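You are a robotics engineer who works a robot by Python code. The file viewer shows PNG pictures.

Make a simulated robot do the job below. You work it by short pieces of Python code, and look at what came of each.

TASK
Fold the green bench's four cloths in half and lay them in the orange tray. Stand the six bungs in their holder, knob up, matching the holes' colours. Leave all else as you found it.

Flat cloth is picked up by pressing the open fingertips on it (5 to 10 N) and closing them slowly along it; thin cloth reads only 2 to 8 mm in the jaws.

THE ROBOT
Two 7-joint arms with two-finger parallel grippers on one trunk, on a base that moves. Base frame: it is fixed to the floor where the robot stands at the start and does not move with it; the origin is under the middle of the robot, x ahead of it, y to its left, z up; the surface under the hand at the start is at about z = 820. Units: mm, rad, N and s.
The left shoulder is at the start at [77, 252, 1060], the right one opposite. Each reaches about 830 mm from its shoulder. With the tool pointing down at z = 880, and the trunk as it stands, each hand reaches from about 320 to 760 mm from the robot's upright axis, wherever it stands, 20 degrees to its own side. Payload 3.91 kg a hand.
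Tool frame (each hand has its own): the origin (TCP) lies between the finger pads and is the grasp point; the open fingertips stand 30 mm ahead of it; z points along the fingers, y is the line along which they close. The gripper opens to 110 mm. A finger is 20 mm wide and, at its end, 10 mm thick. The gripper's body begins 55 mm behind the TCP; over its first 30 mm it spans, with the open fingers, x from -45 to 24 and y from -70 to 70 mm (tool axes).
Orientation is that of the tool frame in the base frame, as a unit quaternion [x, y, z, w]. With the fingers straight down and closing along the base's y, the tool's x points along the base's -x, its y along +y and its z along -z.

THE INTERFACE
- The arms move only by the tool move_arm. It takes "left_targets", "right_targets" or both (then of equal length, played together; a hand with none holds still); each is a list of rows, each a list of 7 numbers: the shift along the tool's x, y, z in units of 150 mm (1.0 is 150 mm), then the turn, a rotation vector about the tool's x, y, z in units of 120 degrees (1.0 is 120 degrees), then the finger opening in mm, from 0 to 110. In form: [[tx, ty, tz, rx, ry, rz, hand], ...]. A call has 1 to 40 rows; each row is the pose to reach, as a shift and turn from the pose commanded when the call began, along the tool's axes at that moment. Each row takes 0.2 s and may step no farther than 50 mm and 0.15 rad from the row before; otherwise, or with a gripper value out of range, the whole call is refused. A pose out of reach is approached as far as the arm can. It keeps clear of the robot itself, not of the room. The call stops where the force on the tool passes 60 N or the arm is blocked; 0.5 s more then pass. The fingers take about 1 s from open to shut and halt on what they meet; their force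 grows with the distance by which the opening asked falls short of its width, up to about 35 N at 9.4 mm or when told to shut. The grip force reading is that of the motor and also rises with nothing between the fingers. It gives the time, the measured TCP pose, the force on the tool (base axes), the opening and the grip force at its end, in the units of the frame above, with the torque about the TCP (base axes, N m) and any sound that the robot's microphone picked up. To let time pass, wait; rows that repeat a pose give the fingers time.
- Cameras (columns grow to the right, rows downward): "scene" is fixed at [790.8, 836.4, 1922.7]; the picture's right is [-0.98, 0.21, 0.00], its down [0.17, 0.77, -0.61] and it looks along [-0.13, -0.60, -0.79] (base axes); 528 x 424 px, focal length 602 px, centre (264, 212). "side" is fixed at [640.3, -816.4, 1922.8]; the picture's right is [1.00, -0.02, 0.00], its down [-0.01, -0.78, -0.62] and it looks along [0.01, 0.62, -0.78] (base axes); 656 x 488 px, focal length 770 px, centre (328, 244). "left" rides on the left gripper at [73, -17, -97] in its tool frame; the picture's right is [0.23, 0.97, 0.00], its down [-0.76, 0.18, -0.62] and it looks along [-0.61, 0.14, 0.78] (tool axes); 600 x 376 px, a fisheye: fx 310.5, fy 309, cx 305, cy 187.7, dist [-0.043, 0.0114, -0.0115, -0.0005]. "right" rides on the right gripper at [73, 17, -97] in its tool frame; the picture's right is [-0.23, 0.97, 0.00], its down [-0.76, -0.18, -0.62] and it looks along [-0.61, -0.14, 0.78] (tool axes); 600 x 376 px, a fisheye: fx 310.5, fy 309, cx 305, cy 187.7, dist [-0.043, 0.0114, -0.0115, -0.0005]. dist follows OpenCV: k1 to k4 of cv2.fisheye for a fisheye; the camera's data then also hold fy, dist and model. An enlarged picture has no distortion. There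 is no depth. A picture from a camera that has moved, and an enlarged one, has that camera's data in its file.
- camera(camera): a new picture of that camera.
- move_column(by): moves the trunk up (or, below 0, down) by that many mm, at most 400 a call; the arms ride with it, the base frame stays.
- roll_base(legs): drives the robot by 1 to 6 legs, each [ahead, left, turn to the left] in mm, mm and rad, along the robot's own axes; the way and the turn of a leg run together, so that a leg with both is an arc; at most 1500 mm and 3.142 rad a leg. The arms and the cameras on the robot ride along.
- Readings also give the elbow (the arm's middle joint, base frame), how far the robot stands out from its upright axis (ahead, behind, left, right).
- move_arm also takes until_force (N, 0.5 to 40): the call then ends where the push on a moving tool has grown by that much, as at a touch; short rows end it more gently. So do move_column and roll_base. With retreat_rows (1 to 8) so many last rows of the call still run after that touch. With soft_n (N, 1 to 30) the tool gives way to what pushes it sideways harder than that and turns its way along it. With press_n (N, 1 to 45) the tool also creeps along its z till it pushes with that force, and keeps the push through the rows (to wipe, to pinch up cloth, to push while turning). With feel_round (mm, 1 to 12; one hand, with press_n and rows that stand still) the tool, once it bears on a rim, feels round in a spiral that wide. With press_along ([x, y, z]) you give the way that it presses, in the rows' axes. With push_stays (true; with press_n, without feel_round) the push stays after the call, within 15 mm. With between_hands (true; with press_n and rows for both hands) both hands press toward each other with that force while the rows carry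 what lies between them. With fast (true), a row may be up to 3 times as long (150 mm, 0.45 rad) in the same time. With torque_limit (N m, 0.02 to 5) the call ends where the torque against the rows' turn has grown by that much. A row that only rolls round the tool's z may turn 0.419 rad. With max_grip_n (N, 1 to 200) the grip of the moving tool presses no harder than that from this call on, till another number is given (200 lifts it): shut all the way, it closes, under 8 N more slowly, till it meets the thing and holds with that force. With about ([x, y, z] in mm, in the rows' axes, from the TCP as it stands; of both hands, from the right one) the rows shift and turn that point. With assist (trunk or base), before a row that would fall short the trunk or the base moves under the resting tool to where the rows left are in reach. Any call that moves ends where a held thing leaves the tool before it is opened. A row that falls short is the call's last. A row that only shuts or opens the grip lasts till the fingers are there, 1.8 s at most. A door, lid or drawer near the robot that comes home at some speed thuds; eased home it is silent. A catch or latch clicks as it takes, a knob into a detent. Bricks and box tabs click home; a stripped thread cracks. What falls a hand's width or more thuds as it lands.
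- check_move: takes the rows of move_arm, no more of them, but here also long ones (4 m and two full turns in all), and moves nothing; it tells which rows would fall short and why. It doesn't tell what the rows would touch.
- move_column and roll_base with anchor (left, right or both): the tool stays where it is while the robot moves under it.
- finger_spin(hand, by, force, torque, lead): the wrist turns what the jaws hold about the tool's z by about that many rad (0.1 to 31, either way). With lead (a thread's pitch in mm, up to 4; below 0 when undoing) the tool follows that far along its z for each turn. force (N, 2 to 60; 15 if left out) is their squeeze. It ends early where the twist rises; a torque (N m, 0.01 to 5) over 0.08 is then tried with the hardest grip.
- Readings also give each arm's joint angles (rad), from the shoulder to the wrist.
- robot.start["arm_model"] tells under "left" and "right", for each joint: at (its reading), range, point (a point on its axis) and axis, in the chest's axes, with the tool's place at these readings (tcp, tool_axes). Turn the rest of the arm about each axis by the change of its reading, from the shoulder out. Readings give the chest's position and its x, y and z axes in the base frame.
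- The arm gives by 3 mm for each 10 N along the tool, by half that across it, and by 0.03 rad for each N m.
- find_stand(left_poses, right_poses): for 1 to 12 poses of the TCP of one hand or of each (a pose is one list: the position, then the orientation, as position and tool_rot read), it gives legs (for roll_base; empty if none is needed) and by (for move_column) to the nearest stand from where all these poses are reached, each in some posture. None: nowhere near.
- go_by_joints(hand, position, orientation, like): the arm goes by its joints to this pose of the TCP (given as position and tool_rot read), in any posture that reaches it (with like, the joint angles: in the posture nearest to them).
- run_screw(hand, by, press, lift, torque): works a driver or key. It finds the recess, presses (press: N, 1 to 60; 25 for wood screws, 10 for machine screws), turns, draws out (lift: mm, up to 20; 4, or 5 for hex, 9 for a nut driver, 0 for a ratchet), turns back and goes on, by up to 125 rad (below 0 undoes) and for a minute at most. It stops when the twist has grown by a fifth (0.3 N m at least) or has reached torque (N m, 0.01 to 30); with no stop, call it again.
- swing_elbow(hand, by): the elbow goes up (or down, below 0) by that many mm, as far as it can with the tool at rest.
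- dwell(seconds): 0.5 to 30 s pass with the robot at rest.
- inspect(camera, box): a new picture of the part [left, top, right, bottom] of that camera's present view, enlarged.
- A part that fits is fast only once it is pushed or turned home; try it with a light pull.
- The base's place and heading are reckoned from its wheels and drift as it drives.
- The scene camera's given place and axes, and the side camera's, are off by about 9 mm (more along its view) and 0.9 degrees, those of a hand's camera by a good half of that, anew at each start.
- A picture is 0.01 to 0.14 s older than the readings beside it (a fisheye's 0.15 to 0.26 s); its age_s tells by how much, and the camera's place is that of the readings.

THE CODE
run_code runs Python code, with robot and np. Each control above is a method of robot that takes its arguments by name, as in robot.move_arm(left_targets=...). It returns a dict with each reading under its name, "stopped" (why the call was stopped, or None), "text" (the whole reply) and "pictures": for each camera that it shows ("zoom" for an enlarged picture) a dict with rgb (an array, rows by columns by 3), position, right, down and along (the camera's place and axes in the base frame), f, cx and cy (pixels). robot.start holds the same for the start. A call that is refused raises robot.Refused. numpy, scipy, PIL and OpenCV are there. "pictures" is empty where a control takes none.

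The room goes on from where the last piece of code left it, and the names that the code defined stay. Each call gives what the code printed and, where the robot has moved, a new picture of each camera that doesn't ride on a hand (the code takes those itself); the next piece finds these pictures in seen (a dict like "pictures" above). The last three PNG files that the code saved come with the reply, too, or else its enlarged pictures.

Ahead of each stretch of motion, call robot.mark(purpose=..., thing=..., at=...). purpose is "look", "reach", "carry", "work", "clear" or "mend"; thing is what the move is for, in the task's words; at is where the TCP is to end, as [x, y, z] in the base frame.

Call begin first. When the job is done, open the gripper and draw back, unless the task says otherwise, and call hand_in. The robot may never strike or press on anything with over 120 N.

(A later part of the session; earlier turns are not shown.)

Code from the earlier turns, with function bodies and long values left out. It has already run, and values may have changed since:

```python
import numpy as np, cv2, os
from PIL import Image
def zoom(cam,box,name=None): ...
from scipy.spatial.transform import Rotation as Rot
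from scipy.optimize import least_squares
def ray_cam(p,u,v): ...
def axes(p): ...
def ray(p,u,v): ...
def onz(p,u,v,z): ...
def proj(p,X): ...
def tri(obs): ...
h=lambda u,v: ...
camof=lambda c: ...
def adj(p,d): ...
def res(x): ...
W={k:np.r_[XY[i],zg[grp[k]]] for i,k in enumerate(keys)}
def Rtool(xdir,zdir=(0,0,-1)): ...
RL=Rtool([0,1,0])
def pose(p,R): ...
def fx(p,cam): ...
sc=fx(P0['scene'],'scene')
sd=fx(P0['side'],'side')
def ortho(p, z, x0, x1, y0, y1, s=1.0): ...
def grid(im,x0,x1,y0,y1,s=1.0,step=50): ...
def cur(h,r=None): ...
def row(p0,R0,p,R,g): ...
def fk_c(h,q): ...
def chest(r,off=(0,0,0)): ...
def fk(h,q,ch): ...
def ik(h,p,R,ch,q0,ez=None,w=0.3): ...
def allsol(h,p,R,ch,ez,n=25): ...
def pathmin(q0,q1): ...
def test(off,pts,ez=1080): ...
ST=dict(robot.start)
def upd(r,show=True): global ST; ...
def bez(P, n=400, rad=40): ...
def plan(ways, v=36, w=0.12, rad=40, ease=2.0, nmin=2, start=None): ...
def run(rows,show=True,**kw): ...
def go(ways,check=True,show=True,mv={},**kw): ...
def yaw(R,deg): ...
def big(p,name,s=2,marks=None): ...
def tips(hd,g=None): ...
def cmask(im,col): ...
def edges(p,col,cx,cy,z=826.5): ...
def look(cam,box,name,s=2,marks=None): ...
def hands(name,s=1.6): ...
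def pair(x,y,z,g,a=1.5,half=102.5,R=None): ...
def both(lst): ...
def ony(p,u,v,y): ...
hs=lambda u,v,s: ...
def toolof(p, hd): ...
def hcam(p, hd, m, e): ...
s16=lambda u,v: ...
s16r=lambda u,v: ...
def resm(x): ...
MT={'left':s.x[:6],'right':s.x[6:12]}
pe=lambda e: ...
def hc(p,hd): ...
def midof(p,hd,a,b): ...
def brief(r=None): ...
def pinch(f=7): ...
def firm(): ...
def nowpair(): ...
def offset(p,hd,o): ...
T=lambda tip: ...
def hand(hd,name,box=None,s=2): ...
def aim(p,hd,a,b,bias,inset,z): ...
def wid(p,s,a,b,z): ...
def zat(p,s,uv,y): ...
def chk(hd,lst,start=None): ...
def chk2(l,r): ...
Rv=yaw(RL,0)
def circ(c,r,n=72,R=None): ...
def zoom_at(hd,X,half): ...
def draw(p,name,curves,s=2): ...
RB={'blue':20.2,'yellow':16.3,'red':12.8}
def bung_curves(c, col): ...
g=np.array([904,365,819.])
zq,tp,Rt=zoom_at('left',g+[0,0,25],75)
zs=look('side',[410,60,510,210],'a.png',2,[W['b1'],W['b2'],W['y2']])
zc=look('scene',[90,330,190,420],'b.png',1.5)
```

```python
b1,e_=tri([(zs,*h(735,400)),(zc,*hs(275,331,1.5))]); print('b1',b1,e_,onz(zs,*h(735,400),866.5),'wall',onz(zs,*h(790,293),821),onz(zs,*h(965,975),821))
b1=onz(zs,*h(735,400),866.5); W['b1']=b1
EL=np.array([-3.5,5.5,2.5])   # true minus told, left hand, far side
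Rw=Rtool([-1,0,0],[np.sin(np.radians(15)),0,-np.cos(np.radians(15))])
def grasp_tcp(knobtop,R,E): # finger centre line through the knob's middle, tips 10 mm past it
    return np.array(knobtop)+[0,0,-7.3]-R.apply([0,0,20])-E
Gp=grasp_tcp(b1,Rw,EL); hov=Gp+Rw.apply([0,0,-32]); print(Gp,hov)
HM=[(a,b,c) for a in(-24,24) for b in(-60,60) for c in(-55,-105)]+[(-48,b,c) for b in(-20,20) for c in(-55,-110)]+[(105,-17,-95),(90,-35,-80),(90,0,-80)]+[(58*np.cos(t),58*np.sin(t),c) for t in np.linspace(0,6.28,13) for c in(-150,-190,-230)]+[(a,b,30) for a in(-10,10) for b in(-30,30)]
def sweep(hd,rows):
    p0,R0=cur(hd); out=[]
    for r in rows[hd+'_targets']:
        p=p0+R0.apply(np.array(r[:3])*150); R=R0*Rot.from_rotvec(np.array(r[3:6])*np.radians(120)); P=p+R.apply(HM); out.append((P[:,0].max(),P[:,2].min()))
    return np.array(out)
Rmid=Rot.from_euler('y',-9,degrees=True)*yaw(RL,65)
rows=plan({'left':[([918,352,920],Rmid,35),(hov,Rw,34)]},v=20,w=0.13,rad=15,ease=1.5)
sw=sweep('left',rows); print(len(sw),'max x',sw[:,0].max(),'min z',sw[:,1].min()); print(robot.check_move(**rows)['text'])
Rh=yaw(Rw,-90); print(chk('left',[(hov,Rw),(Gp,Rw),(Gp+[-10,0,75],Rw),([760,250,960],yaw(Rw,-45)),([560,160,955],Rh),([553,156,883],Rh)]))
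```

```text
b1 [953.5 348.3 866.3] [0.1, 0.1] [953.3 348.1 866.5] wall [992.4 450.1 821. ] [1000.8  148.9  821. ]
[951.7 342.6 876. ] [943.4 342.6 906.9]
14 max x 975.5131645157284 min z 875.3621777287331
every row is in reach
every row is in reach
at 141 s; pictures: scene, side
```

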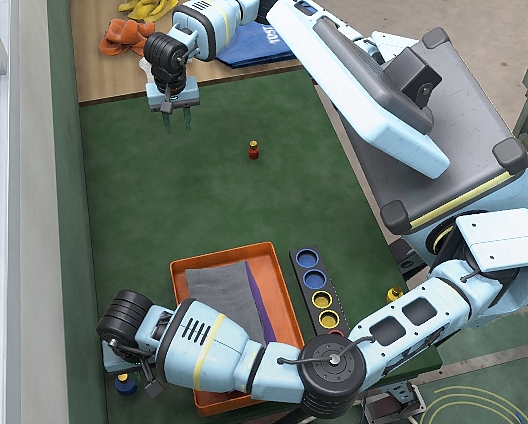

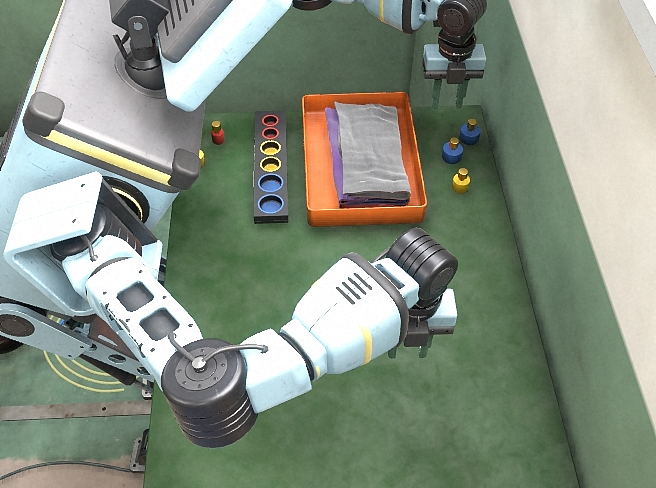

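```python
robot.mark(purpose='reach',thing='blue bung',at=[float(a) for a in Gp])
run(rows,show=False); brief()
from scipy.spatial import ConvexHull
from scipy.ndimage import map_coordinates, gaussian_filter
def score(rgb,col):
    a=rgb.astype(float); R,G,B=a[...,0],a[...,1],a[...,2]; S=R+G+B+25
    return gaussian_filter({'blue':(B-G)/S,'red':(R-G)/S,'yellow':((R+G)/2-B)/S}[col],1.0)
def hull_pts(p,c,col,Rb=None,n=120):
    up=np.array([0,0,23.2]) if Rb is None else Rb.apply([0,0,23.2])
    P=np.vstack([circ(c,RB[col],n,Rb),circ(np.array(c)+up,RB[col],n,Rb)]); uv=proj(p,P); v=ConvexHull(uv).vertices
    return P[v]-c,v
def fit_edges(p,sc_,c0,getpts,rng=(25,10,5),thr=0.06,free=(0,1),sign=1):
    c=np.array(c0,float)
    for rg in rng:
        D_,Nn=getpts(c); uv=proj(p,c+D_); ts=np.arange(-rg,rg+.01,0.5)
        S=np.array([map_coordinates(sc_,[uv[:,1]+Nn[:,1]*t,uv[:,0]+Nn[:,0]*t],order=1,mode='nearest') for t in ts]).T
        g=sign*(S[:,:-8]-S[:,8:]); k=g.argmax(1); ok=(g.max(1)>thr)&(k>0)&(k<g.shape[1]-1)
        ok&=(uv[:,0]>3)&(uv[:,1]>3)&(uv[:,0]<sc_.shape[1]-4)&(uv[:,1]<sc_.shape[0]-4)
        E=uv+Nn*ts[k+4][:,None]
        def f(x):
            cc=c.copy(); cc[list(free)]+=x; return ((proj(p,cc+D_[ok])-E[ok])*Nn[ok]).sum(1)
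        s=least_squares(f,np.zeros(len(free)),loss='cauchy',f_scale=1.0); c[list(free)]+=s.x
    return c,float(np.median(np.abs(s.fun))),int(ok.sum())
def normals(uv):
    t=np.roll(uv,-1,0)-np.roll(uv,1,0); n=np.c_[t[:,1],-t[:,0]]; n/=np.linalg.norm(n,axis=1)[:,None]
    return n*np.sign(((uv-uv.mean(0))*n).sum(1))[:,None]
def fit_bung(p,c0,col,free=(0,1),rng=(25,10,5)):
    def gp(c):
        D_,v=hull_pts(p,c,col); return D_,normals(proj(p,c+D_))
    return fit_edges(p,score(p['rgb'],col),c0,gp,free=free,rng=rng)
def see_bung(hd,g,col,name='a.png',half=70):
    zq,tp,Rt=zoom_at(hd,np.array(g)+[0,0,22],half)
    c,r,n=fit_bung(zq,g,col); c3,r3,n3=fit_bung(zq,c,col,free=(0,1,2),rng=(6,4))
    print('bung',c,'res %.2f n %d'%(r,n),'| free z',c3,'res %.2f'%r3,'| toolof-told',tp-cur(hd)[0]); draw(zq,name,bung_curves(c,col),1.6)
    return c,c3,tp,Rt,zq
g=b1-[0,0,45.2]-EL
c,c3,tp,Rt,zq=see_bung('left',g,'blue'); print('guess',g)
zs=look('side',[410,40,510,170],'b.png',1.5,tips('left'))
```

```text
t 144.2 stopped None []
  left [943.4, 342.9, 907.3] [0.003, 0.991, -0.001, 0.132] F [-0.2, 0.0, 0.4] w 33.5 g 0.0
  right [769.7, -225.5, 951.7] [0.706, 0.708, -0.001, 0.001] F [0.3, -0.2, 0.3] w 34.5 g 0.0
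bung [956.8 342.7 818.8] res 1.08 n 101 | free z [955.6 342.5 821. ] res 0.04 | toolof-told [-0.2  0.3  0.1]
guess [956.8 342.6 818.8]
at 144 s; pictures: scene, side, a.png, b.png
```

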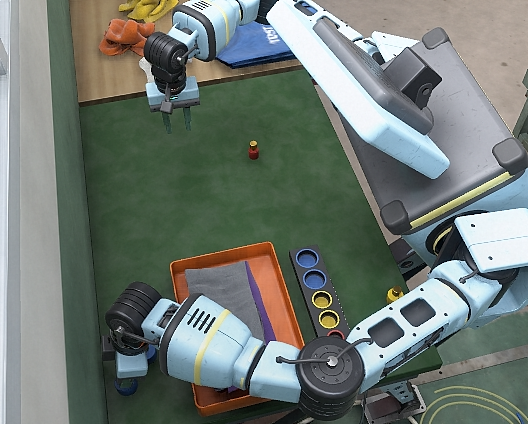

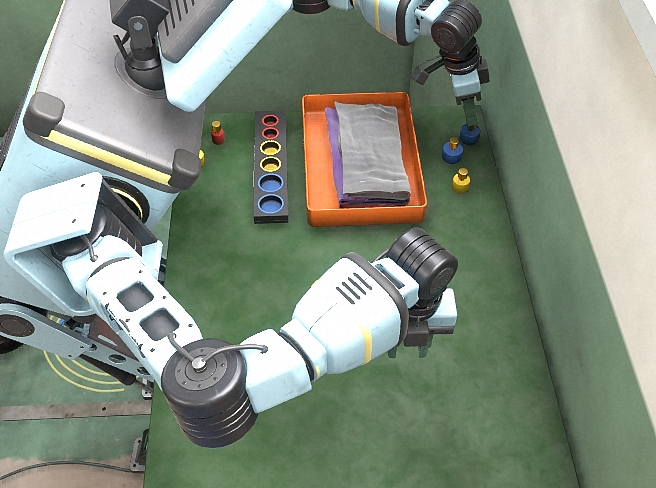

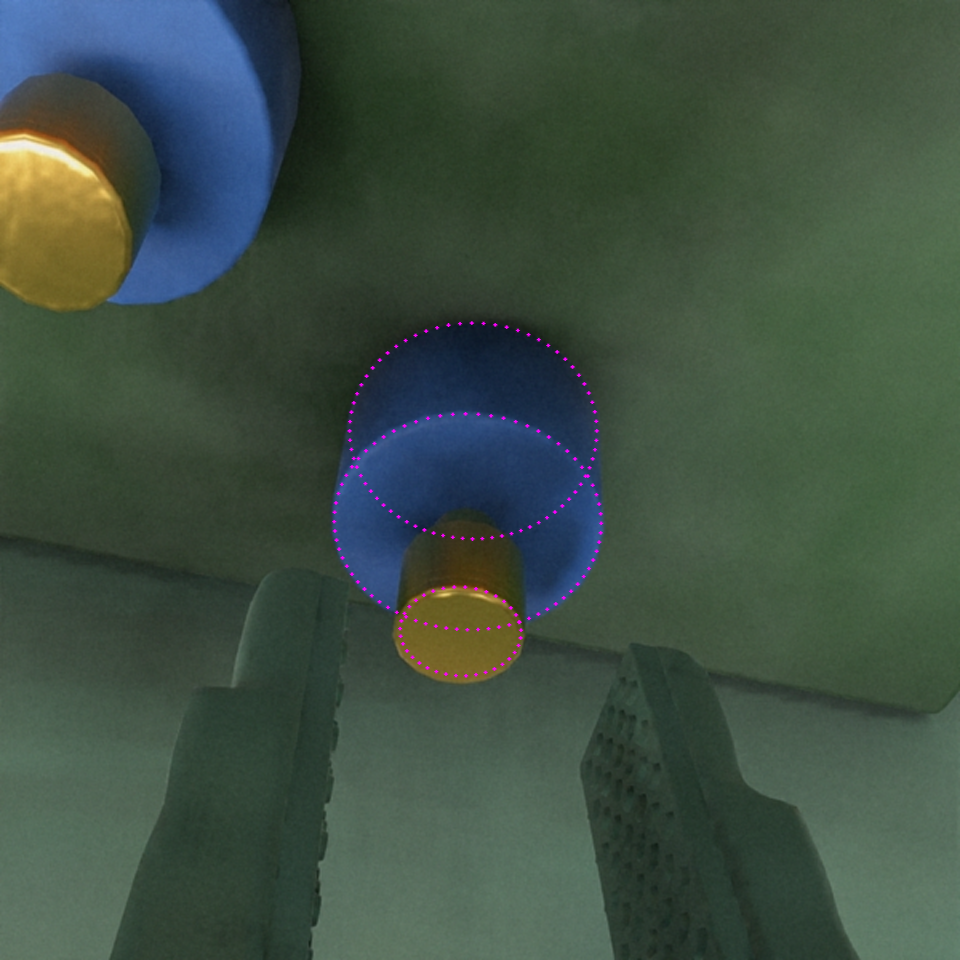

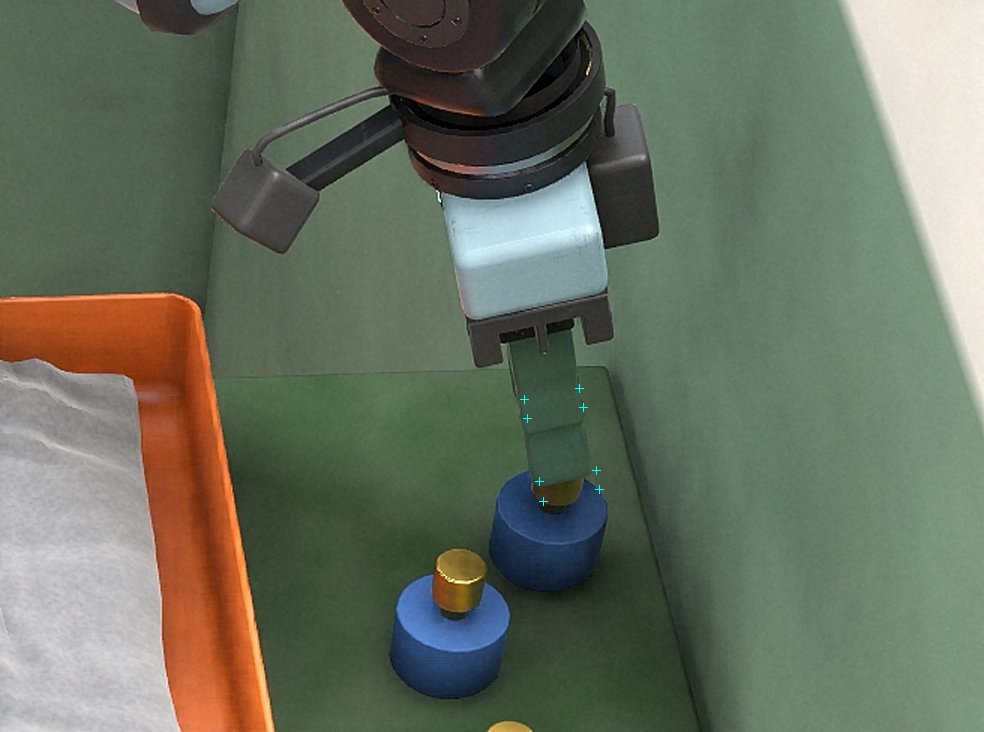

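```python
Gp=np.array([951.2,342.6,877.])
go({'left':[(Gp,Rw,34)]},v=11,ease=1.5,show=False,mv=dict(until_force=8)); brief()
assert ST['stopped'] is None
def grip(hd,g=0,n=30):
    run({hd+'_targets':[[0,0,0,0,0,0,g]]},show=False,max_grip_n=n); brief()
grip('left')
cg,cg3,tpg,Rg,zq=see_bung('left',c,'blue')
```

```text
t 146.0 stopped None []
  left [951.5, 342.0, 876.1] [0.0, 0.991, -0.001, 0.132] F [-0.2, -0.5, 0.2] w 33.5 g 0.1
  right [769.7, -225.6, 951.4] [0.707, 0.707, -0.001, 0.001] F [0.2, -0.3, 0.5] w 34.5 g 0.1
t 147.1 stopped None []
  left [951.0, 341.9, 876.1] [0.0, 0.991, -0.001, 0.132] F [-0.6, -0.5, 0.4] w 16.8 g 23.8
  right [769.6, -225.6, 951.4] [0.707, 0.707, -0.001, 0.001] F [0.2, -0.2, 0.2] w 34.5 g 0.0
bung [955.8 342.8 818.8] res 0.59 n 58 | free z [953.8 342.1 822.4] res 0.21 | toolof-told [-0.3  0.5  0.3]
at 147 s; pictures: scene, side, a.png
```

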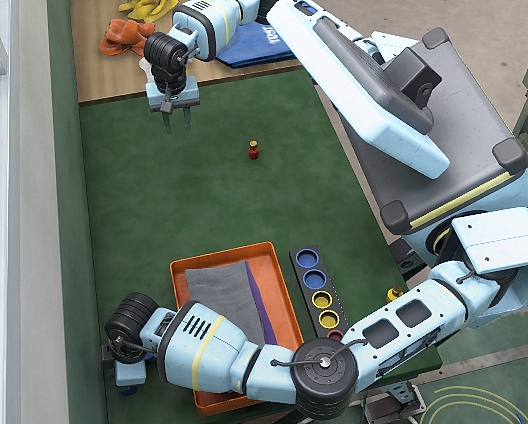

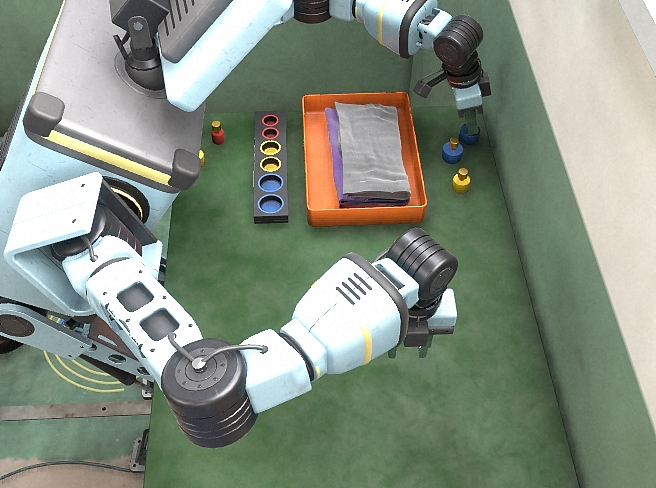

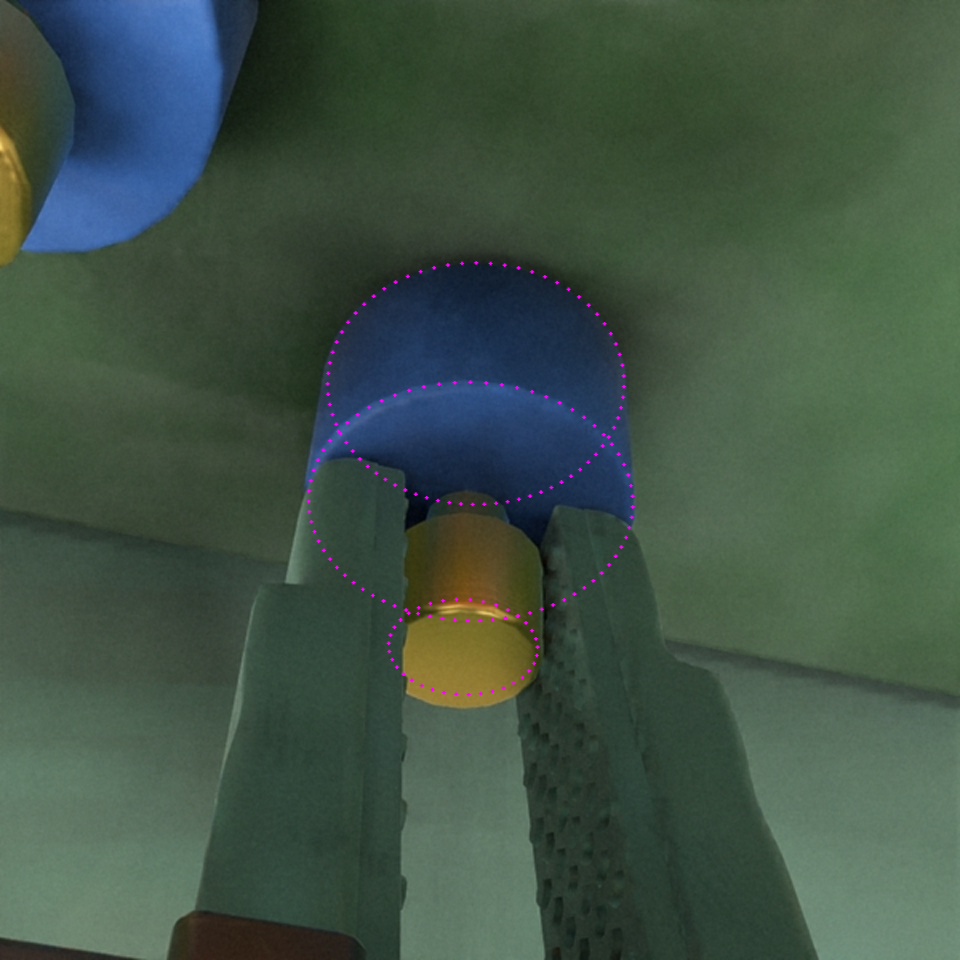

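```python
pg,Rg=cur('left'); Rh=yaw(Rg,-90)
off=Rg.inv().apply(cg-tpg); print('bung underside in tool',off)
EN=np.array([-4.8,3.7,2.5])
hov=W['hB2']+[0,0,12]-EN-Rh.apply(off); print(hov)
robot.mark(purpose='carry',thing='blue bung',at=[float(a) for a in hov-[0,0,26]])
go({'left':[(pg+[-2,0,50],Rg,0),([920,332,963],yaw(Rg,-6),0),(np.r_[hov[:2]+[12,5],963],yaw(Rg,-86),0),(hov,Rh,0)]},v=36,w=0.12,rad=30,ease=2.5,show=False); brief()
RH={'blue':24.55,'yellow':20.6,'red':17.0}
def fit_ring(p,c0,col,free=(0,1),rng=(25,10,5)):
    def gp(c):
        D_=circ([0,0,0],RH[col],120); return D_,normals(proj(p,c+D_))
    return fit_edges(p,score(p['rgb'],col),c0,gp,free=free,rng=rng,thr=0.04)
pt,Rt=cur('left'); hb=W['hB2']-EN
zq,tp,Rt=zoom_at('left',hb+[0,0,18],70)
draw(zq,'a.png',bung_curves(tp+Rt.apply(off),'blue')+[circ(hb,RH['blue'])],1.6)
zs=fx(zoom('side',[240,165,305,225]),'side'); draw(zs,'b.png',bung_curves(tp+Rt.apply(off)+EN,'blue')+[circ(W['hB2'],RH['blue'])],1.6)
zc=look('scene',[270,215,350,295],'c.png',1.6)
```

```text
bung underside in tool [10.1  0.6 56.9]
[553.5 155.4 907.7]
t 151.3 stopped None []
  left [553.7, 154.8, 907.9] [0.7, 0.702, -0.093, 0.091] F [-0.4, -0.5, -0.4] w 16.8 g 24.0
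  right [769.6, -225.7, 951.3] [0.706, 0.708, -0.001, 0.001] F [0.0, -0.2, 0.3] w 34.5 g 0.1
at 151 s; pictures: scene, side, a.png, b.png, c.png
```

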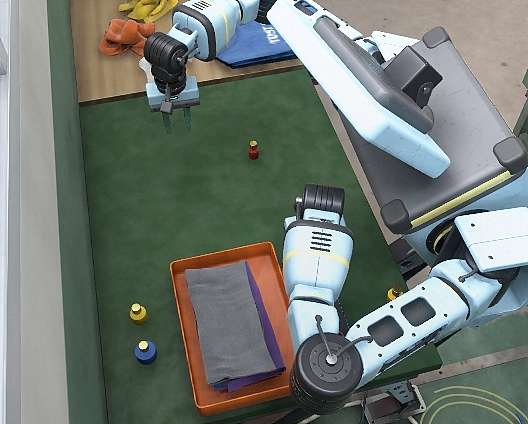

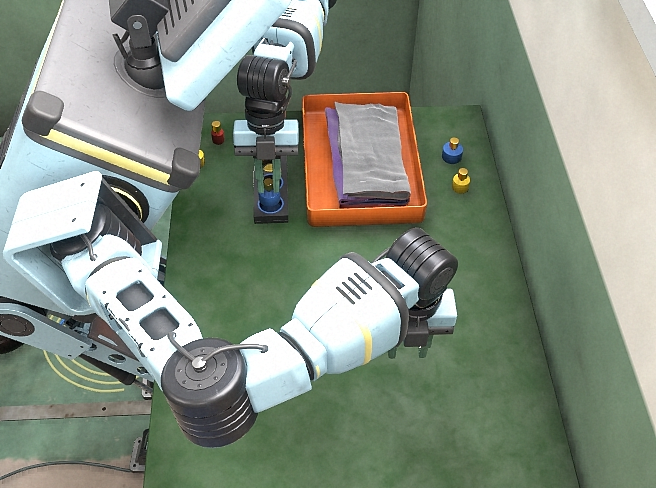

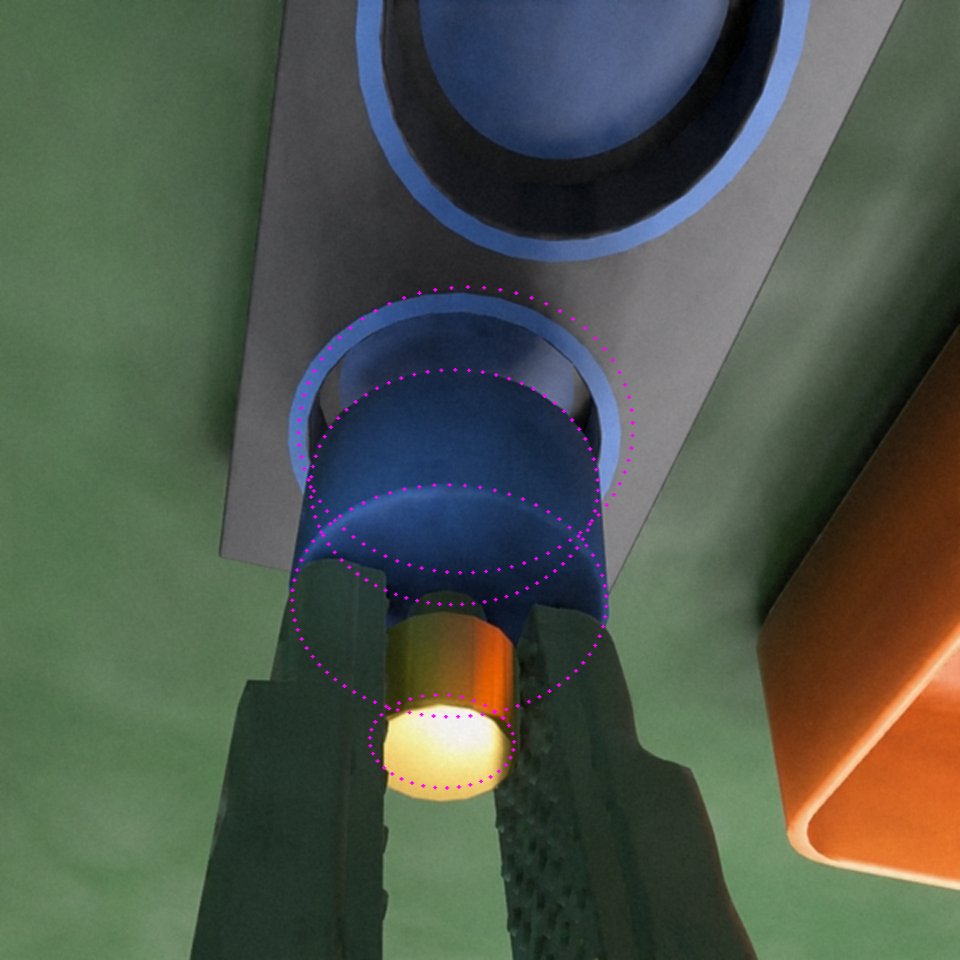

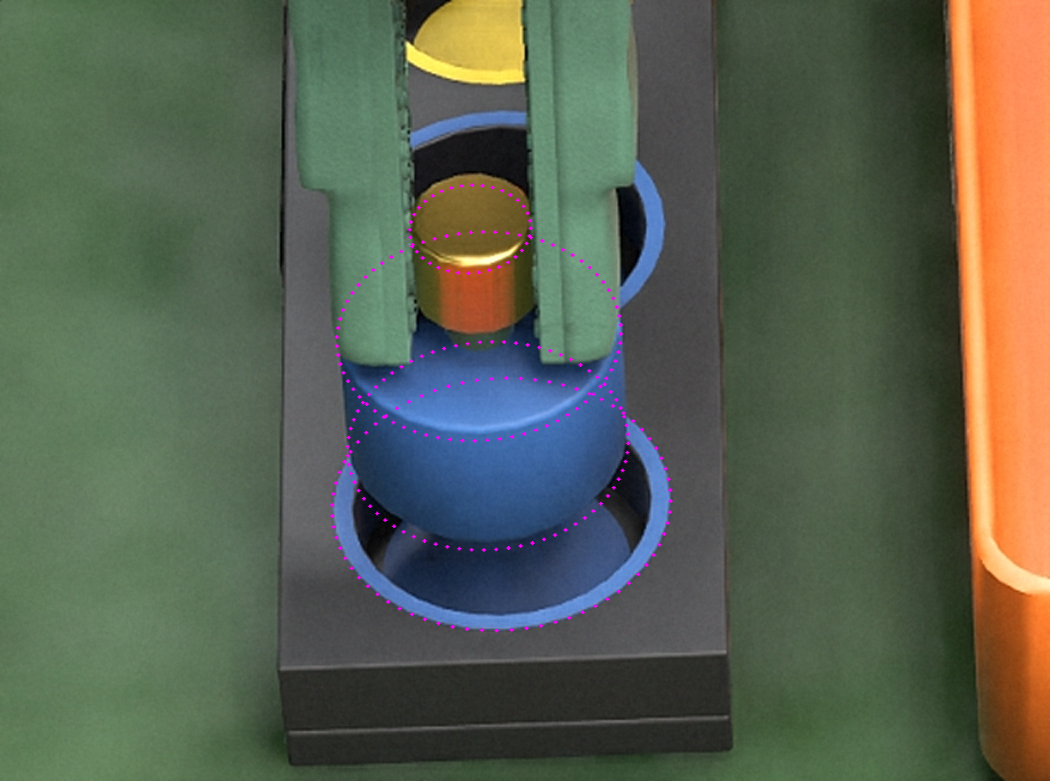

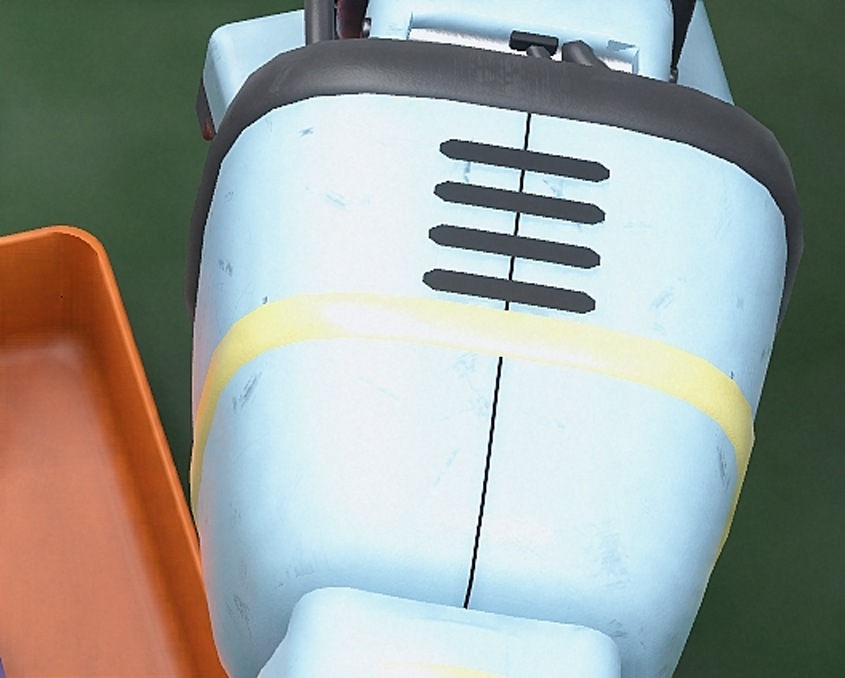

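```python
def rel(zq,tp,Rt,off,hb,zs,hk,knob_uv,col):
    Hh,r,n=fit_ring(zq,hb,col); H3,r3,n3=fit_ring(zq,Hh,col,free=(0,1,2),rng=(6,4)); print('ring hand',Hh,'%.2f'%r,n,'free z',H3,'%.2f'%r3)
    Hs,r,n=fit_ring(zs,W[hk],col,rng=(8,4)); print('ring side',Hs,'%.2f'%r,n)
    B=tp+Rt.apply(off); print('hand only: bung-hole',B-Hh)
    if knob_uv is None: return B-Hh
    o1=np.array(zq['position']); d1=(B-o1)/np.linalg.norm(B-o1)
    o2,d2=ray(zs,*knob_uv); o2=o2-[0,0,45.2]-Hs+Hh
    A=np.zeros((3,3));b=np.zeros(3)
    for o,d in((o1,d1),(o2,d2)): M=np.eye(3)-np.outer(d,d);A+=M;b+=M@o
    X=np.linalg.solve(A,b); print('both: bung-hole',X-Hh,'miss %.2f'%np.linalg.norm(np.cross(X-o1,d1)))
    return X-Hh
np.set_printoptions(precision=2)
d=rel(zq,tp,Rt,off,hb,zs,'hB2',hs(473,218,1.6),'blue')
for nm,uv,dy,dz in(('bottom edge',(489,541),-20.3,0),('top edge',(480,431),-20.3,23.2),('knob',(473,218),0,45.2)):
    print(nm,onz(zs,*hs(*uv,1.6),840.6+d[2]+dz)-[0,dy,dz]-W['hB2'])
print('bung axis tilt',np.degrees((Rt*Rg.inv()).apply([0,0,1])[:2]))
```

```text
ring hand [552.51 149.14 838.14] 0.45 75 free z [552.49 149.26 838.38] 0.50
ring side [549.23 154.12 840.64] 0.47 83
hand only: bung-hole [ 0.2   1.1  12.59]
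both: bung-hole [-0.37  1.46 13.12] miss 0.48
bottom edge [-0.44  1.26 13.08]
top edge [-0.44  1.4  13.08]
knob [-0.79  1.55 13.08]
bung axis tilt [ 0.02 -0.18]
at 151 s; pictures: none, as the robot has not moved
```

```python
def insert(hd,d,f=4,extra=1.5):
    p,R=cur(hd); q=p-[d[0],d[1],0]
    go({hd:[(q-[0,0,max(d[2]-6,2)],R,0),(q-[0,0,d[2]+14.3+extra],R,0)]},v=5,rad=3,ease=1,show=False,mv=dict(until_force=f)); brief()
    sunk=p[2]-cur(hd)[0][2]-d[2]; print('underside below the holder top by %.1f'%sunk); return sunk
sunk=insert('left',np.array([-0.2,1.3,13.1]))
zs=look('side',[240,165,305,225],'b.png',1.4)
```

```text
t 153.3 stopped stopped in row 7 (left hand): the force on the tool changed by as much as was asked; the commanded pose now lies on the row's line, as far along as the tool got []
  left [554.5, 153.7, 884.8] [0.7, 0.702, -0.093, 0.091] F [-0.9, 0.1, 1.3] w 16.8 g 24.1
  right [769.6, -225.6, 951.4] [0.707, 0.707, -0.001, 0.001] F [-0.2, -0.3, 0.4] w 34.5 g 0.0
underside below the holder top by 10.0
at 153 s; pictures: scene, side, b.png
```

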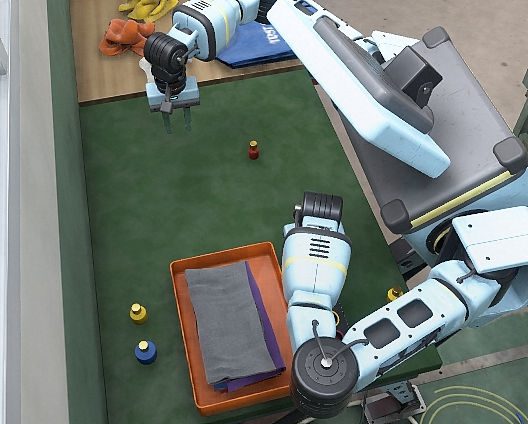

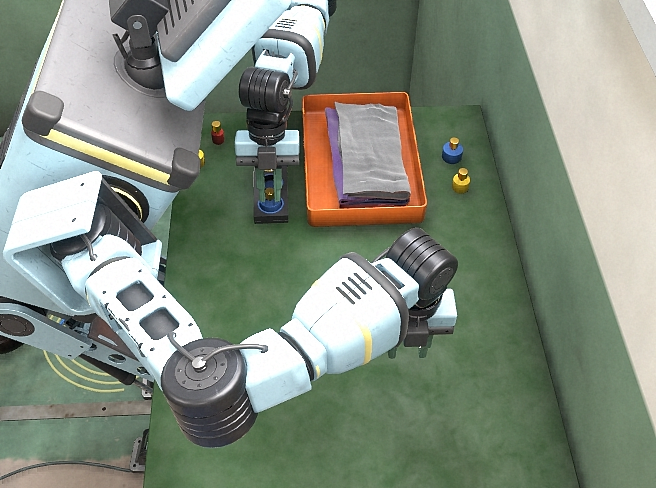

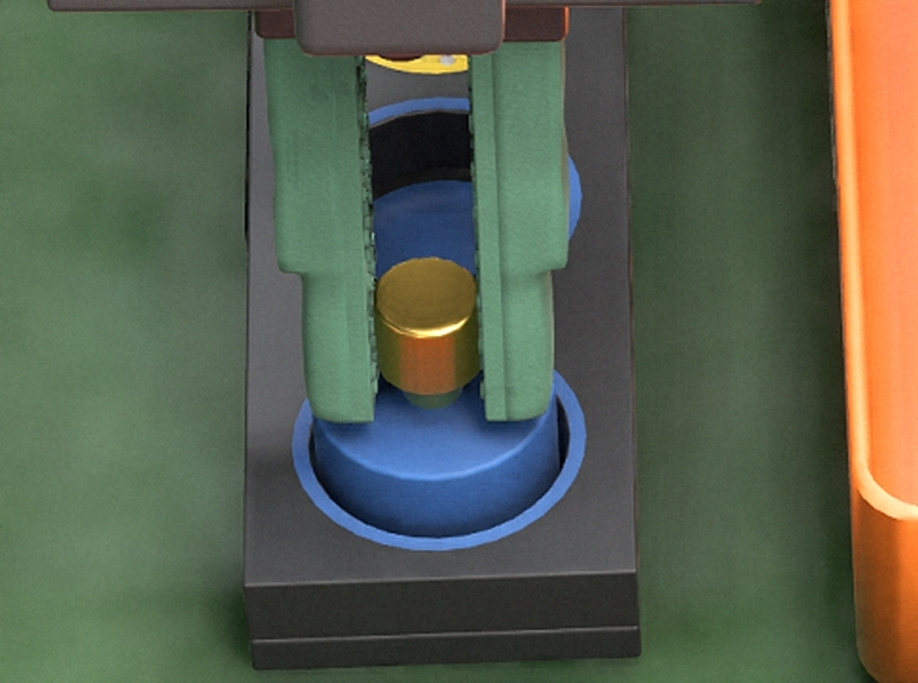

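```python
print('body top z',zat(zs,1.4,(432,478),154.1-20.3),'knob top z',zat(zs,1.4,(425,296),154.1))
print('holder: top',zat(zs,1.4,(440,579),123.8),'seam',zat(zs,1.4,(440,634),123.8),'bottom',zat(zs,1.4,(440,662),123.8))
zq,tp,Rt=zoom_at('left',hb+[0,0,10],70)
Hh,r,n=fit_ring(zq,[552.5,149.1,838.1],'blue',rng=(8,4)); print(Hh,tp+Rt.apply(off)-Hh)
draw(zq,'a.png',bung_curves(tp+Rt.apply(off),'blue')[1:]+[circ(Hh,RH['blue'])],1.6)
```

```text
body top z 853.8235793109991 knob top z 875.5491037007992
holder: top 840.1814842878293 seam 826.34340581931 bottom 819.2185545909435
[553.69 147.89 838.1 ] [ -0.14   1.51 -10.8 ]
at 153 s; pictures: a.png
```

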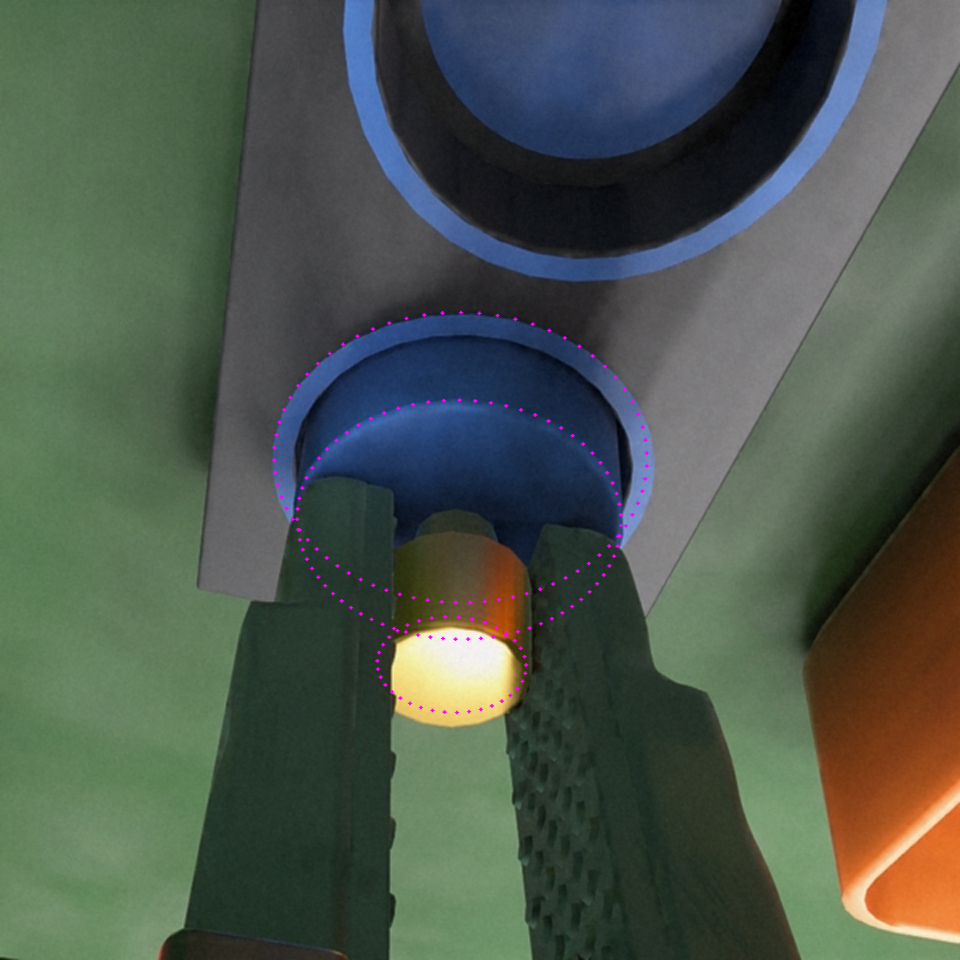

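```python
p,R=cur('left')
robot.mark(purpose='clear',thing='blue bung',at=[float(p[0]),float(p[1]),930])
run({'left_targets':[[0,0,0,0,0,0,34]]},show=False); brief()
Gp=grasp_tcp(W['b2'],Rv,EL)+[0,0,0]; print(Gp)
hov=Gp+[0,0,32]
robot.mark(purpose='reach',thing='second blue bung',at=[float(a) for a in Gp])
go({'left':[(p+[0,4,52],R,34),([620,180,945],Rot.from_euler('x',-10,degrees=True)*Rv,34),(hov+[-12,-3,32],Rv,34),(hov,Rv,34)]},v=38,rad=30,ease=2,show=False); brief()
zs1=look('side',[240,165,305,225],'b.png',1.4)
c,c3,tp,Rt,zq=see_bung('left',W['b2']-[0,0,45.2]-EL,'blue')
```

```text
t 153.8 stopped None []
  left [554.5, 153.7, 884.8] [0.7, 0.702, -0.093, 0.091] F [-0.6, 0.0, 0.5] w 33.8 g 0.1
  right [769.7, -225.6, 951.4] [0.707, 0.707, -0.001, 0.001] F [0.1, -0.1, 0.1] w 34.5 g 0.1
[914.01 287.94 876.69]
t 157.0 stopped None []
  left [914.3, 287.9, 907.4] [0.708, 0.706, -0.002, 0.001] F [-0.5, -0.4, 0.7] w 33.8 g 0.1
  right [769.7, -225.6, 951.4] [0.706, 0.708, -0.001, 0.001] F [0.7, -0.1, -0.2] w 34.5 g 0.0
bung [913.7  289.33 818.79] res 0.55 n 108 | free z [913.82 288.96 817.72] res 0.48 | toolof-told [-1.32  0.18  0.28]
at 157 s; pictures: scene, side, b.png, a.png
```

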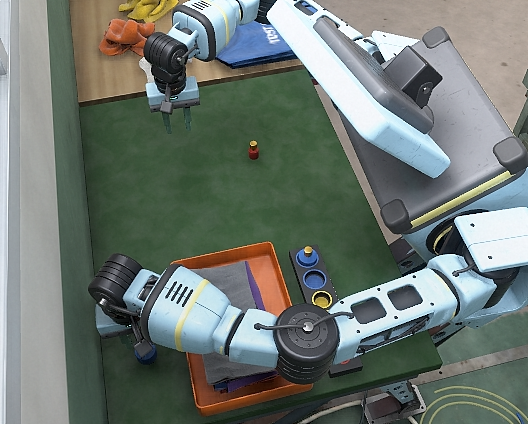

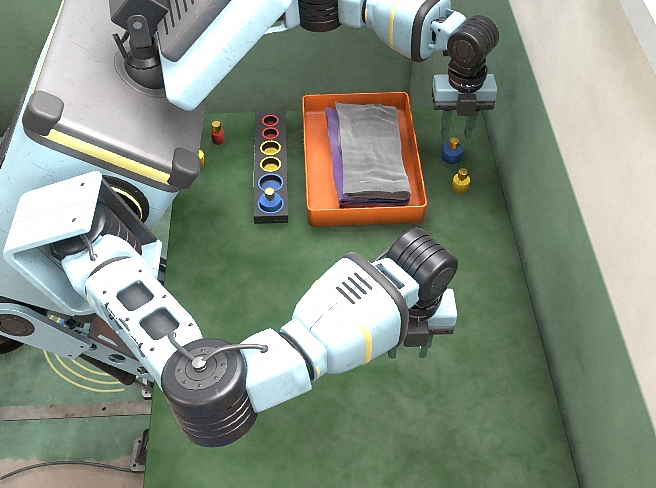

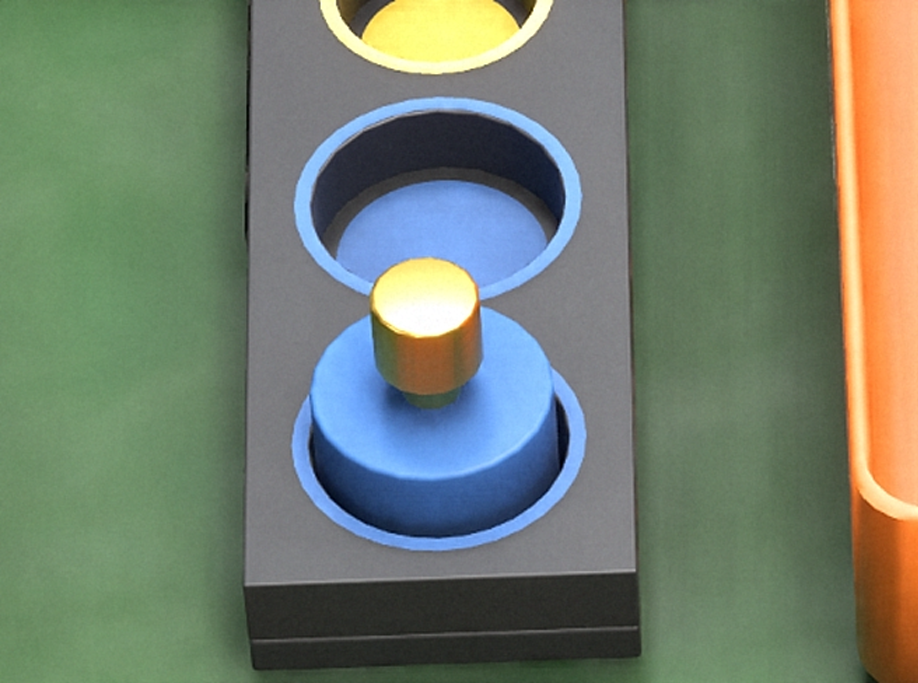

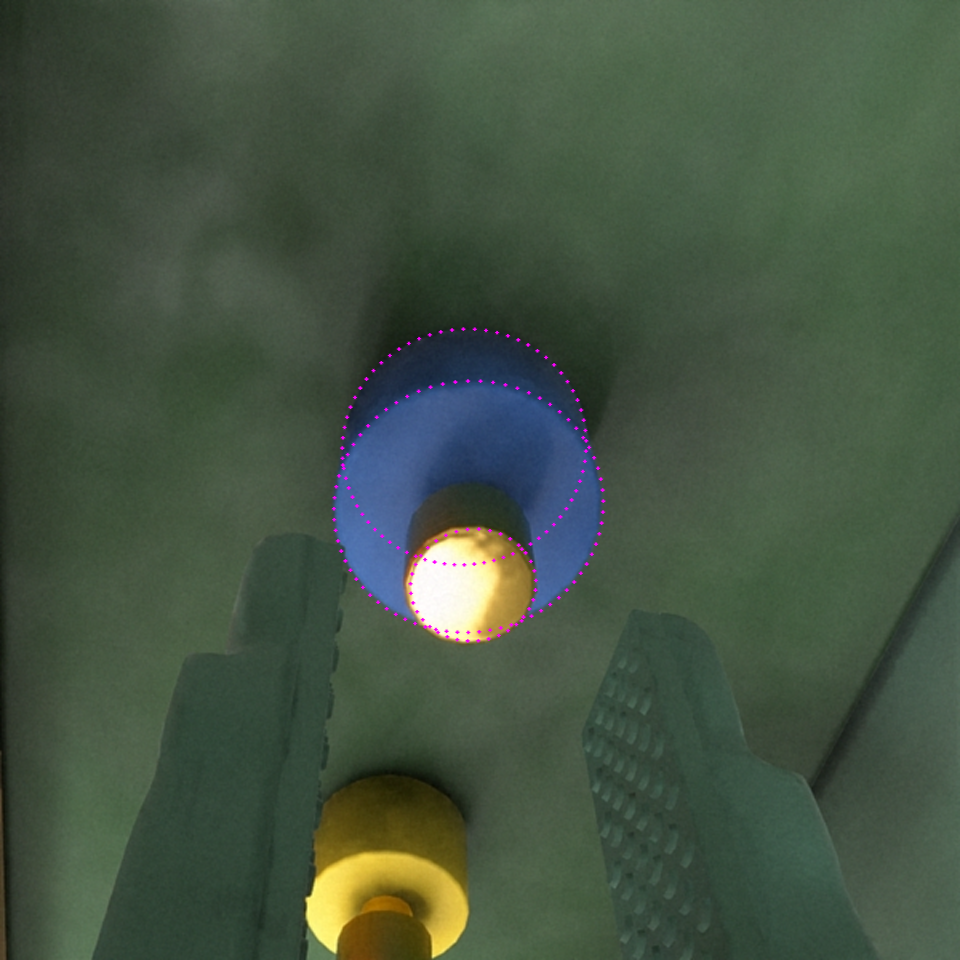

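```python
def pick(hd,c,tp,col,zt,R=None):
    p,R0=cur(hd); R=R or Rv
    q=np.r_[p[:2]+(c-tp)[:2],zt]
    go({hd:[(q+[0,0,20],R,34),(q,R,34)]},v=11,rad=4,ease=1.5,show=False,mv=dict(until_force=8))
    assert ST['stopped'] is None, ST['stopped']
    grip(hd); assert 13<ST[hd+'_gripper_width']<19
    cg,cg3,tpg,Rg,zq=see_bung(hd,np.r_[toolof(robot.camera(camera=hd)['pictures'][hd],hd)[0][:2],c[2]],col,'c.png')
    off=Rg.inv().apply(cg-tpg); print('off',off); return off
def hover_look(hd,off,hk,col,E,box=None):
    hb=W[hk]-E; zq,tp,Rt=zoom_at(hd,hb+[0,0,18],62)
    Hh,r,n=fit_ring(zq,hb,col); H3,r3,n3=fit_ring(zq,Hh,col,free=(0,1,2),rng=(6,4)); B=tp+Rt.apply(off)
    print('ring',Hh,'%.2f'%r,n,'free z',H3,'%.2f'%r3,'| true-told',W[hk]-Hh,'| bung-hole',B-Hh)
    draw(zq,'a.png',bung_curves(B,col)+[circ(Hh,RH[col])],1.5)
    u,v=proj(sd,W[hk]+[0,0,20]); zs=fx(zoom('side',[int(u-32),int(v-28),int(u+32),int(v+28)]),'side')
    draw(zs,'b.png',bung_curves(B-Hh+W[hk],col)+[circ(W[hk],RH[col])],1.5)
    return B-Hh,zq,zs,tp,Rt,hb
off=pick('left',c,tp,'blue',876)
pg,Rg=cur('left'); EN=np.array([-3.3,4.9,2.5])
hov=W['hB1']+[0,0,12]-EN-Rg.apply(off); print(hov)
robot.mark(purpose='carry',thing='second blue bung',at=[float(a) for a in hov-[0,0,24]])
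go({'left':[(pg+[0,0,55],Rg,0),([880,280,963],Rg,0),(np.r_[hov[:2]+[8,3],963],Rg,0),(hov,Rg,0)]},v=36,rad=30,ease=2.5,show=False); brief()
d,zq,zs,tp,Rt,hb=hover_look('left',off,'hB1','blue',EN)
```

```text
t 159.9 stopped None []
  left [914.3, 289.2, 876.6] [0.706, 0.708, 0.003, -0.001] F [-0.2, -0.3, 0.5] w 16.8 g 30.3
  right [769.7, -225.6, 951.4] [0.707, 0.707, -0.001, 0.001] F [0.6, -0.3, 0.1] w 34.5 g 0.0
bung [912.89 288.17 818.79] res 0.51 n 53 | free z [912.46 289.31 822.34] res 0.07 | toolof-told [-1.48  0.21  0.04]
off [-1.55 -0.06 57.84]
[550.71 204.58 907.99]
t 163.5 stopped None []
  left [550.4, 205.5, 909.3] [0.708, 0.707, -0.001, 0.001] F [-0.2, -0.3, -0.5] w 16.8 g 30.1
  right [769.7, -225.6, 951.5] [0.706, 0.708, -0.001, 0.001] F [0.2, -0.2, 0.0] w 34.5 g 0.1
ring [551.77 203.59 838.14] 0.46 76 free z [551.64 203.86 839.1 ] 0.45 | true-told [-4.25  4.67  2.5 ] | bung-hole [-2.66  0.51 13.14]
at 164 s; pictures: scene, side, c.png, a.png, b.png
```

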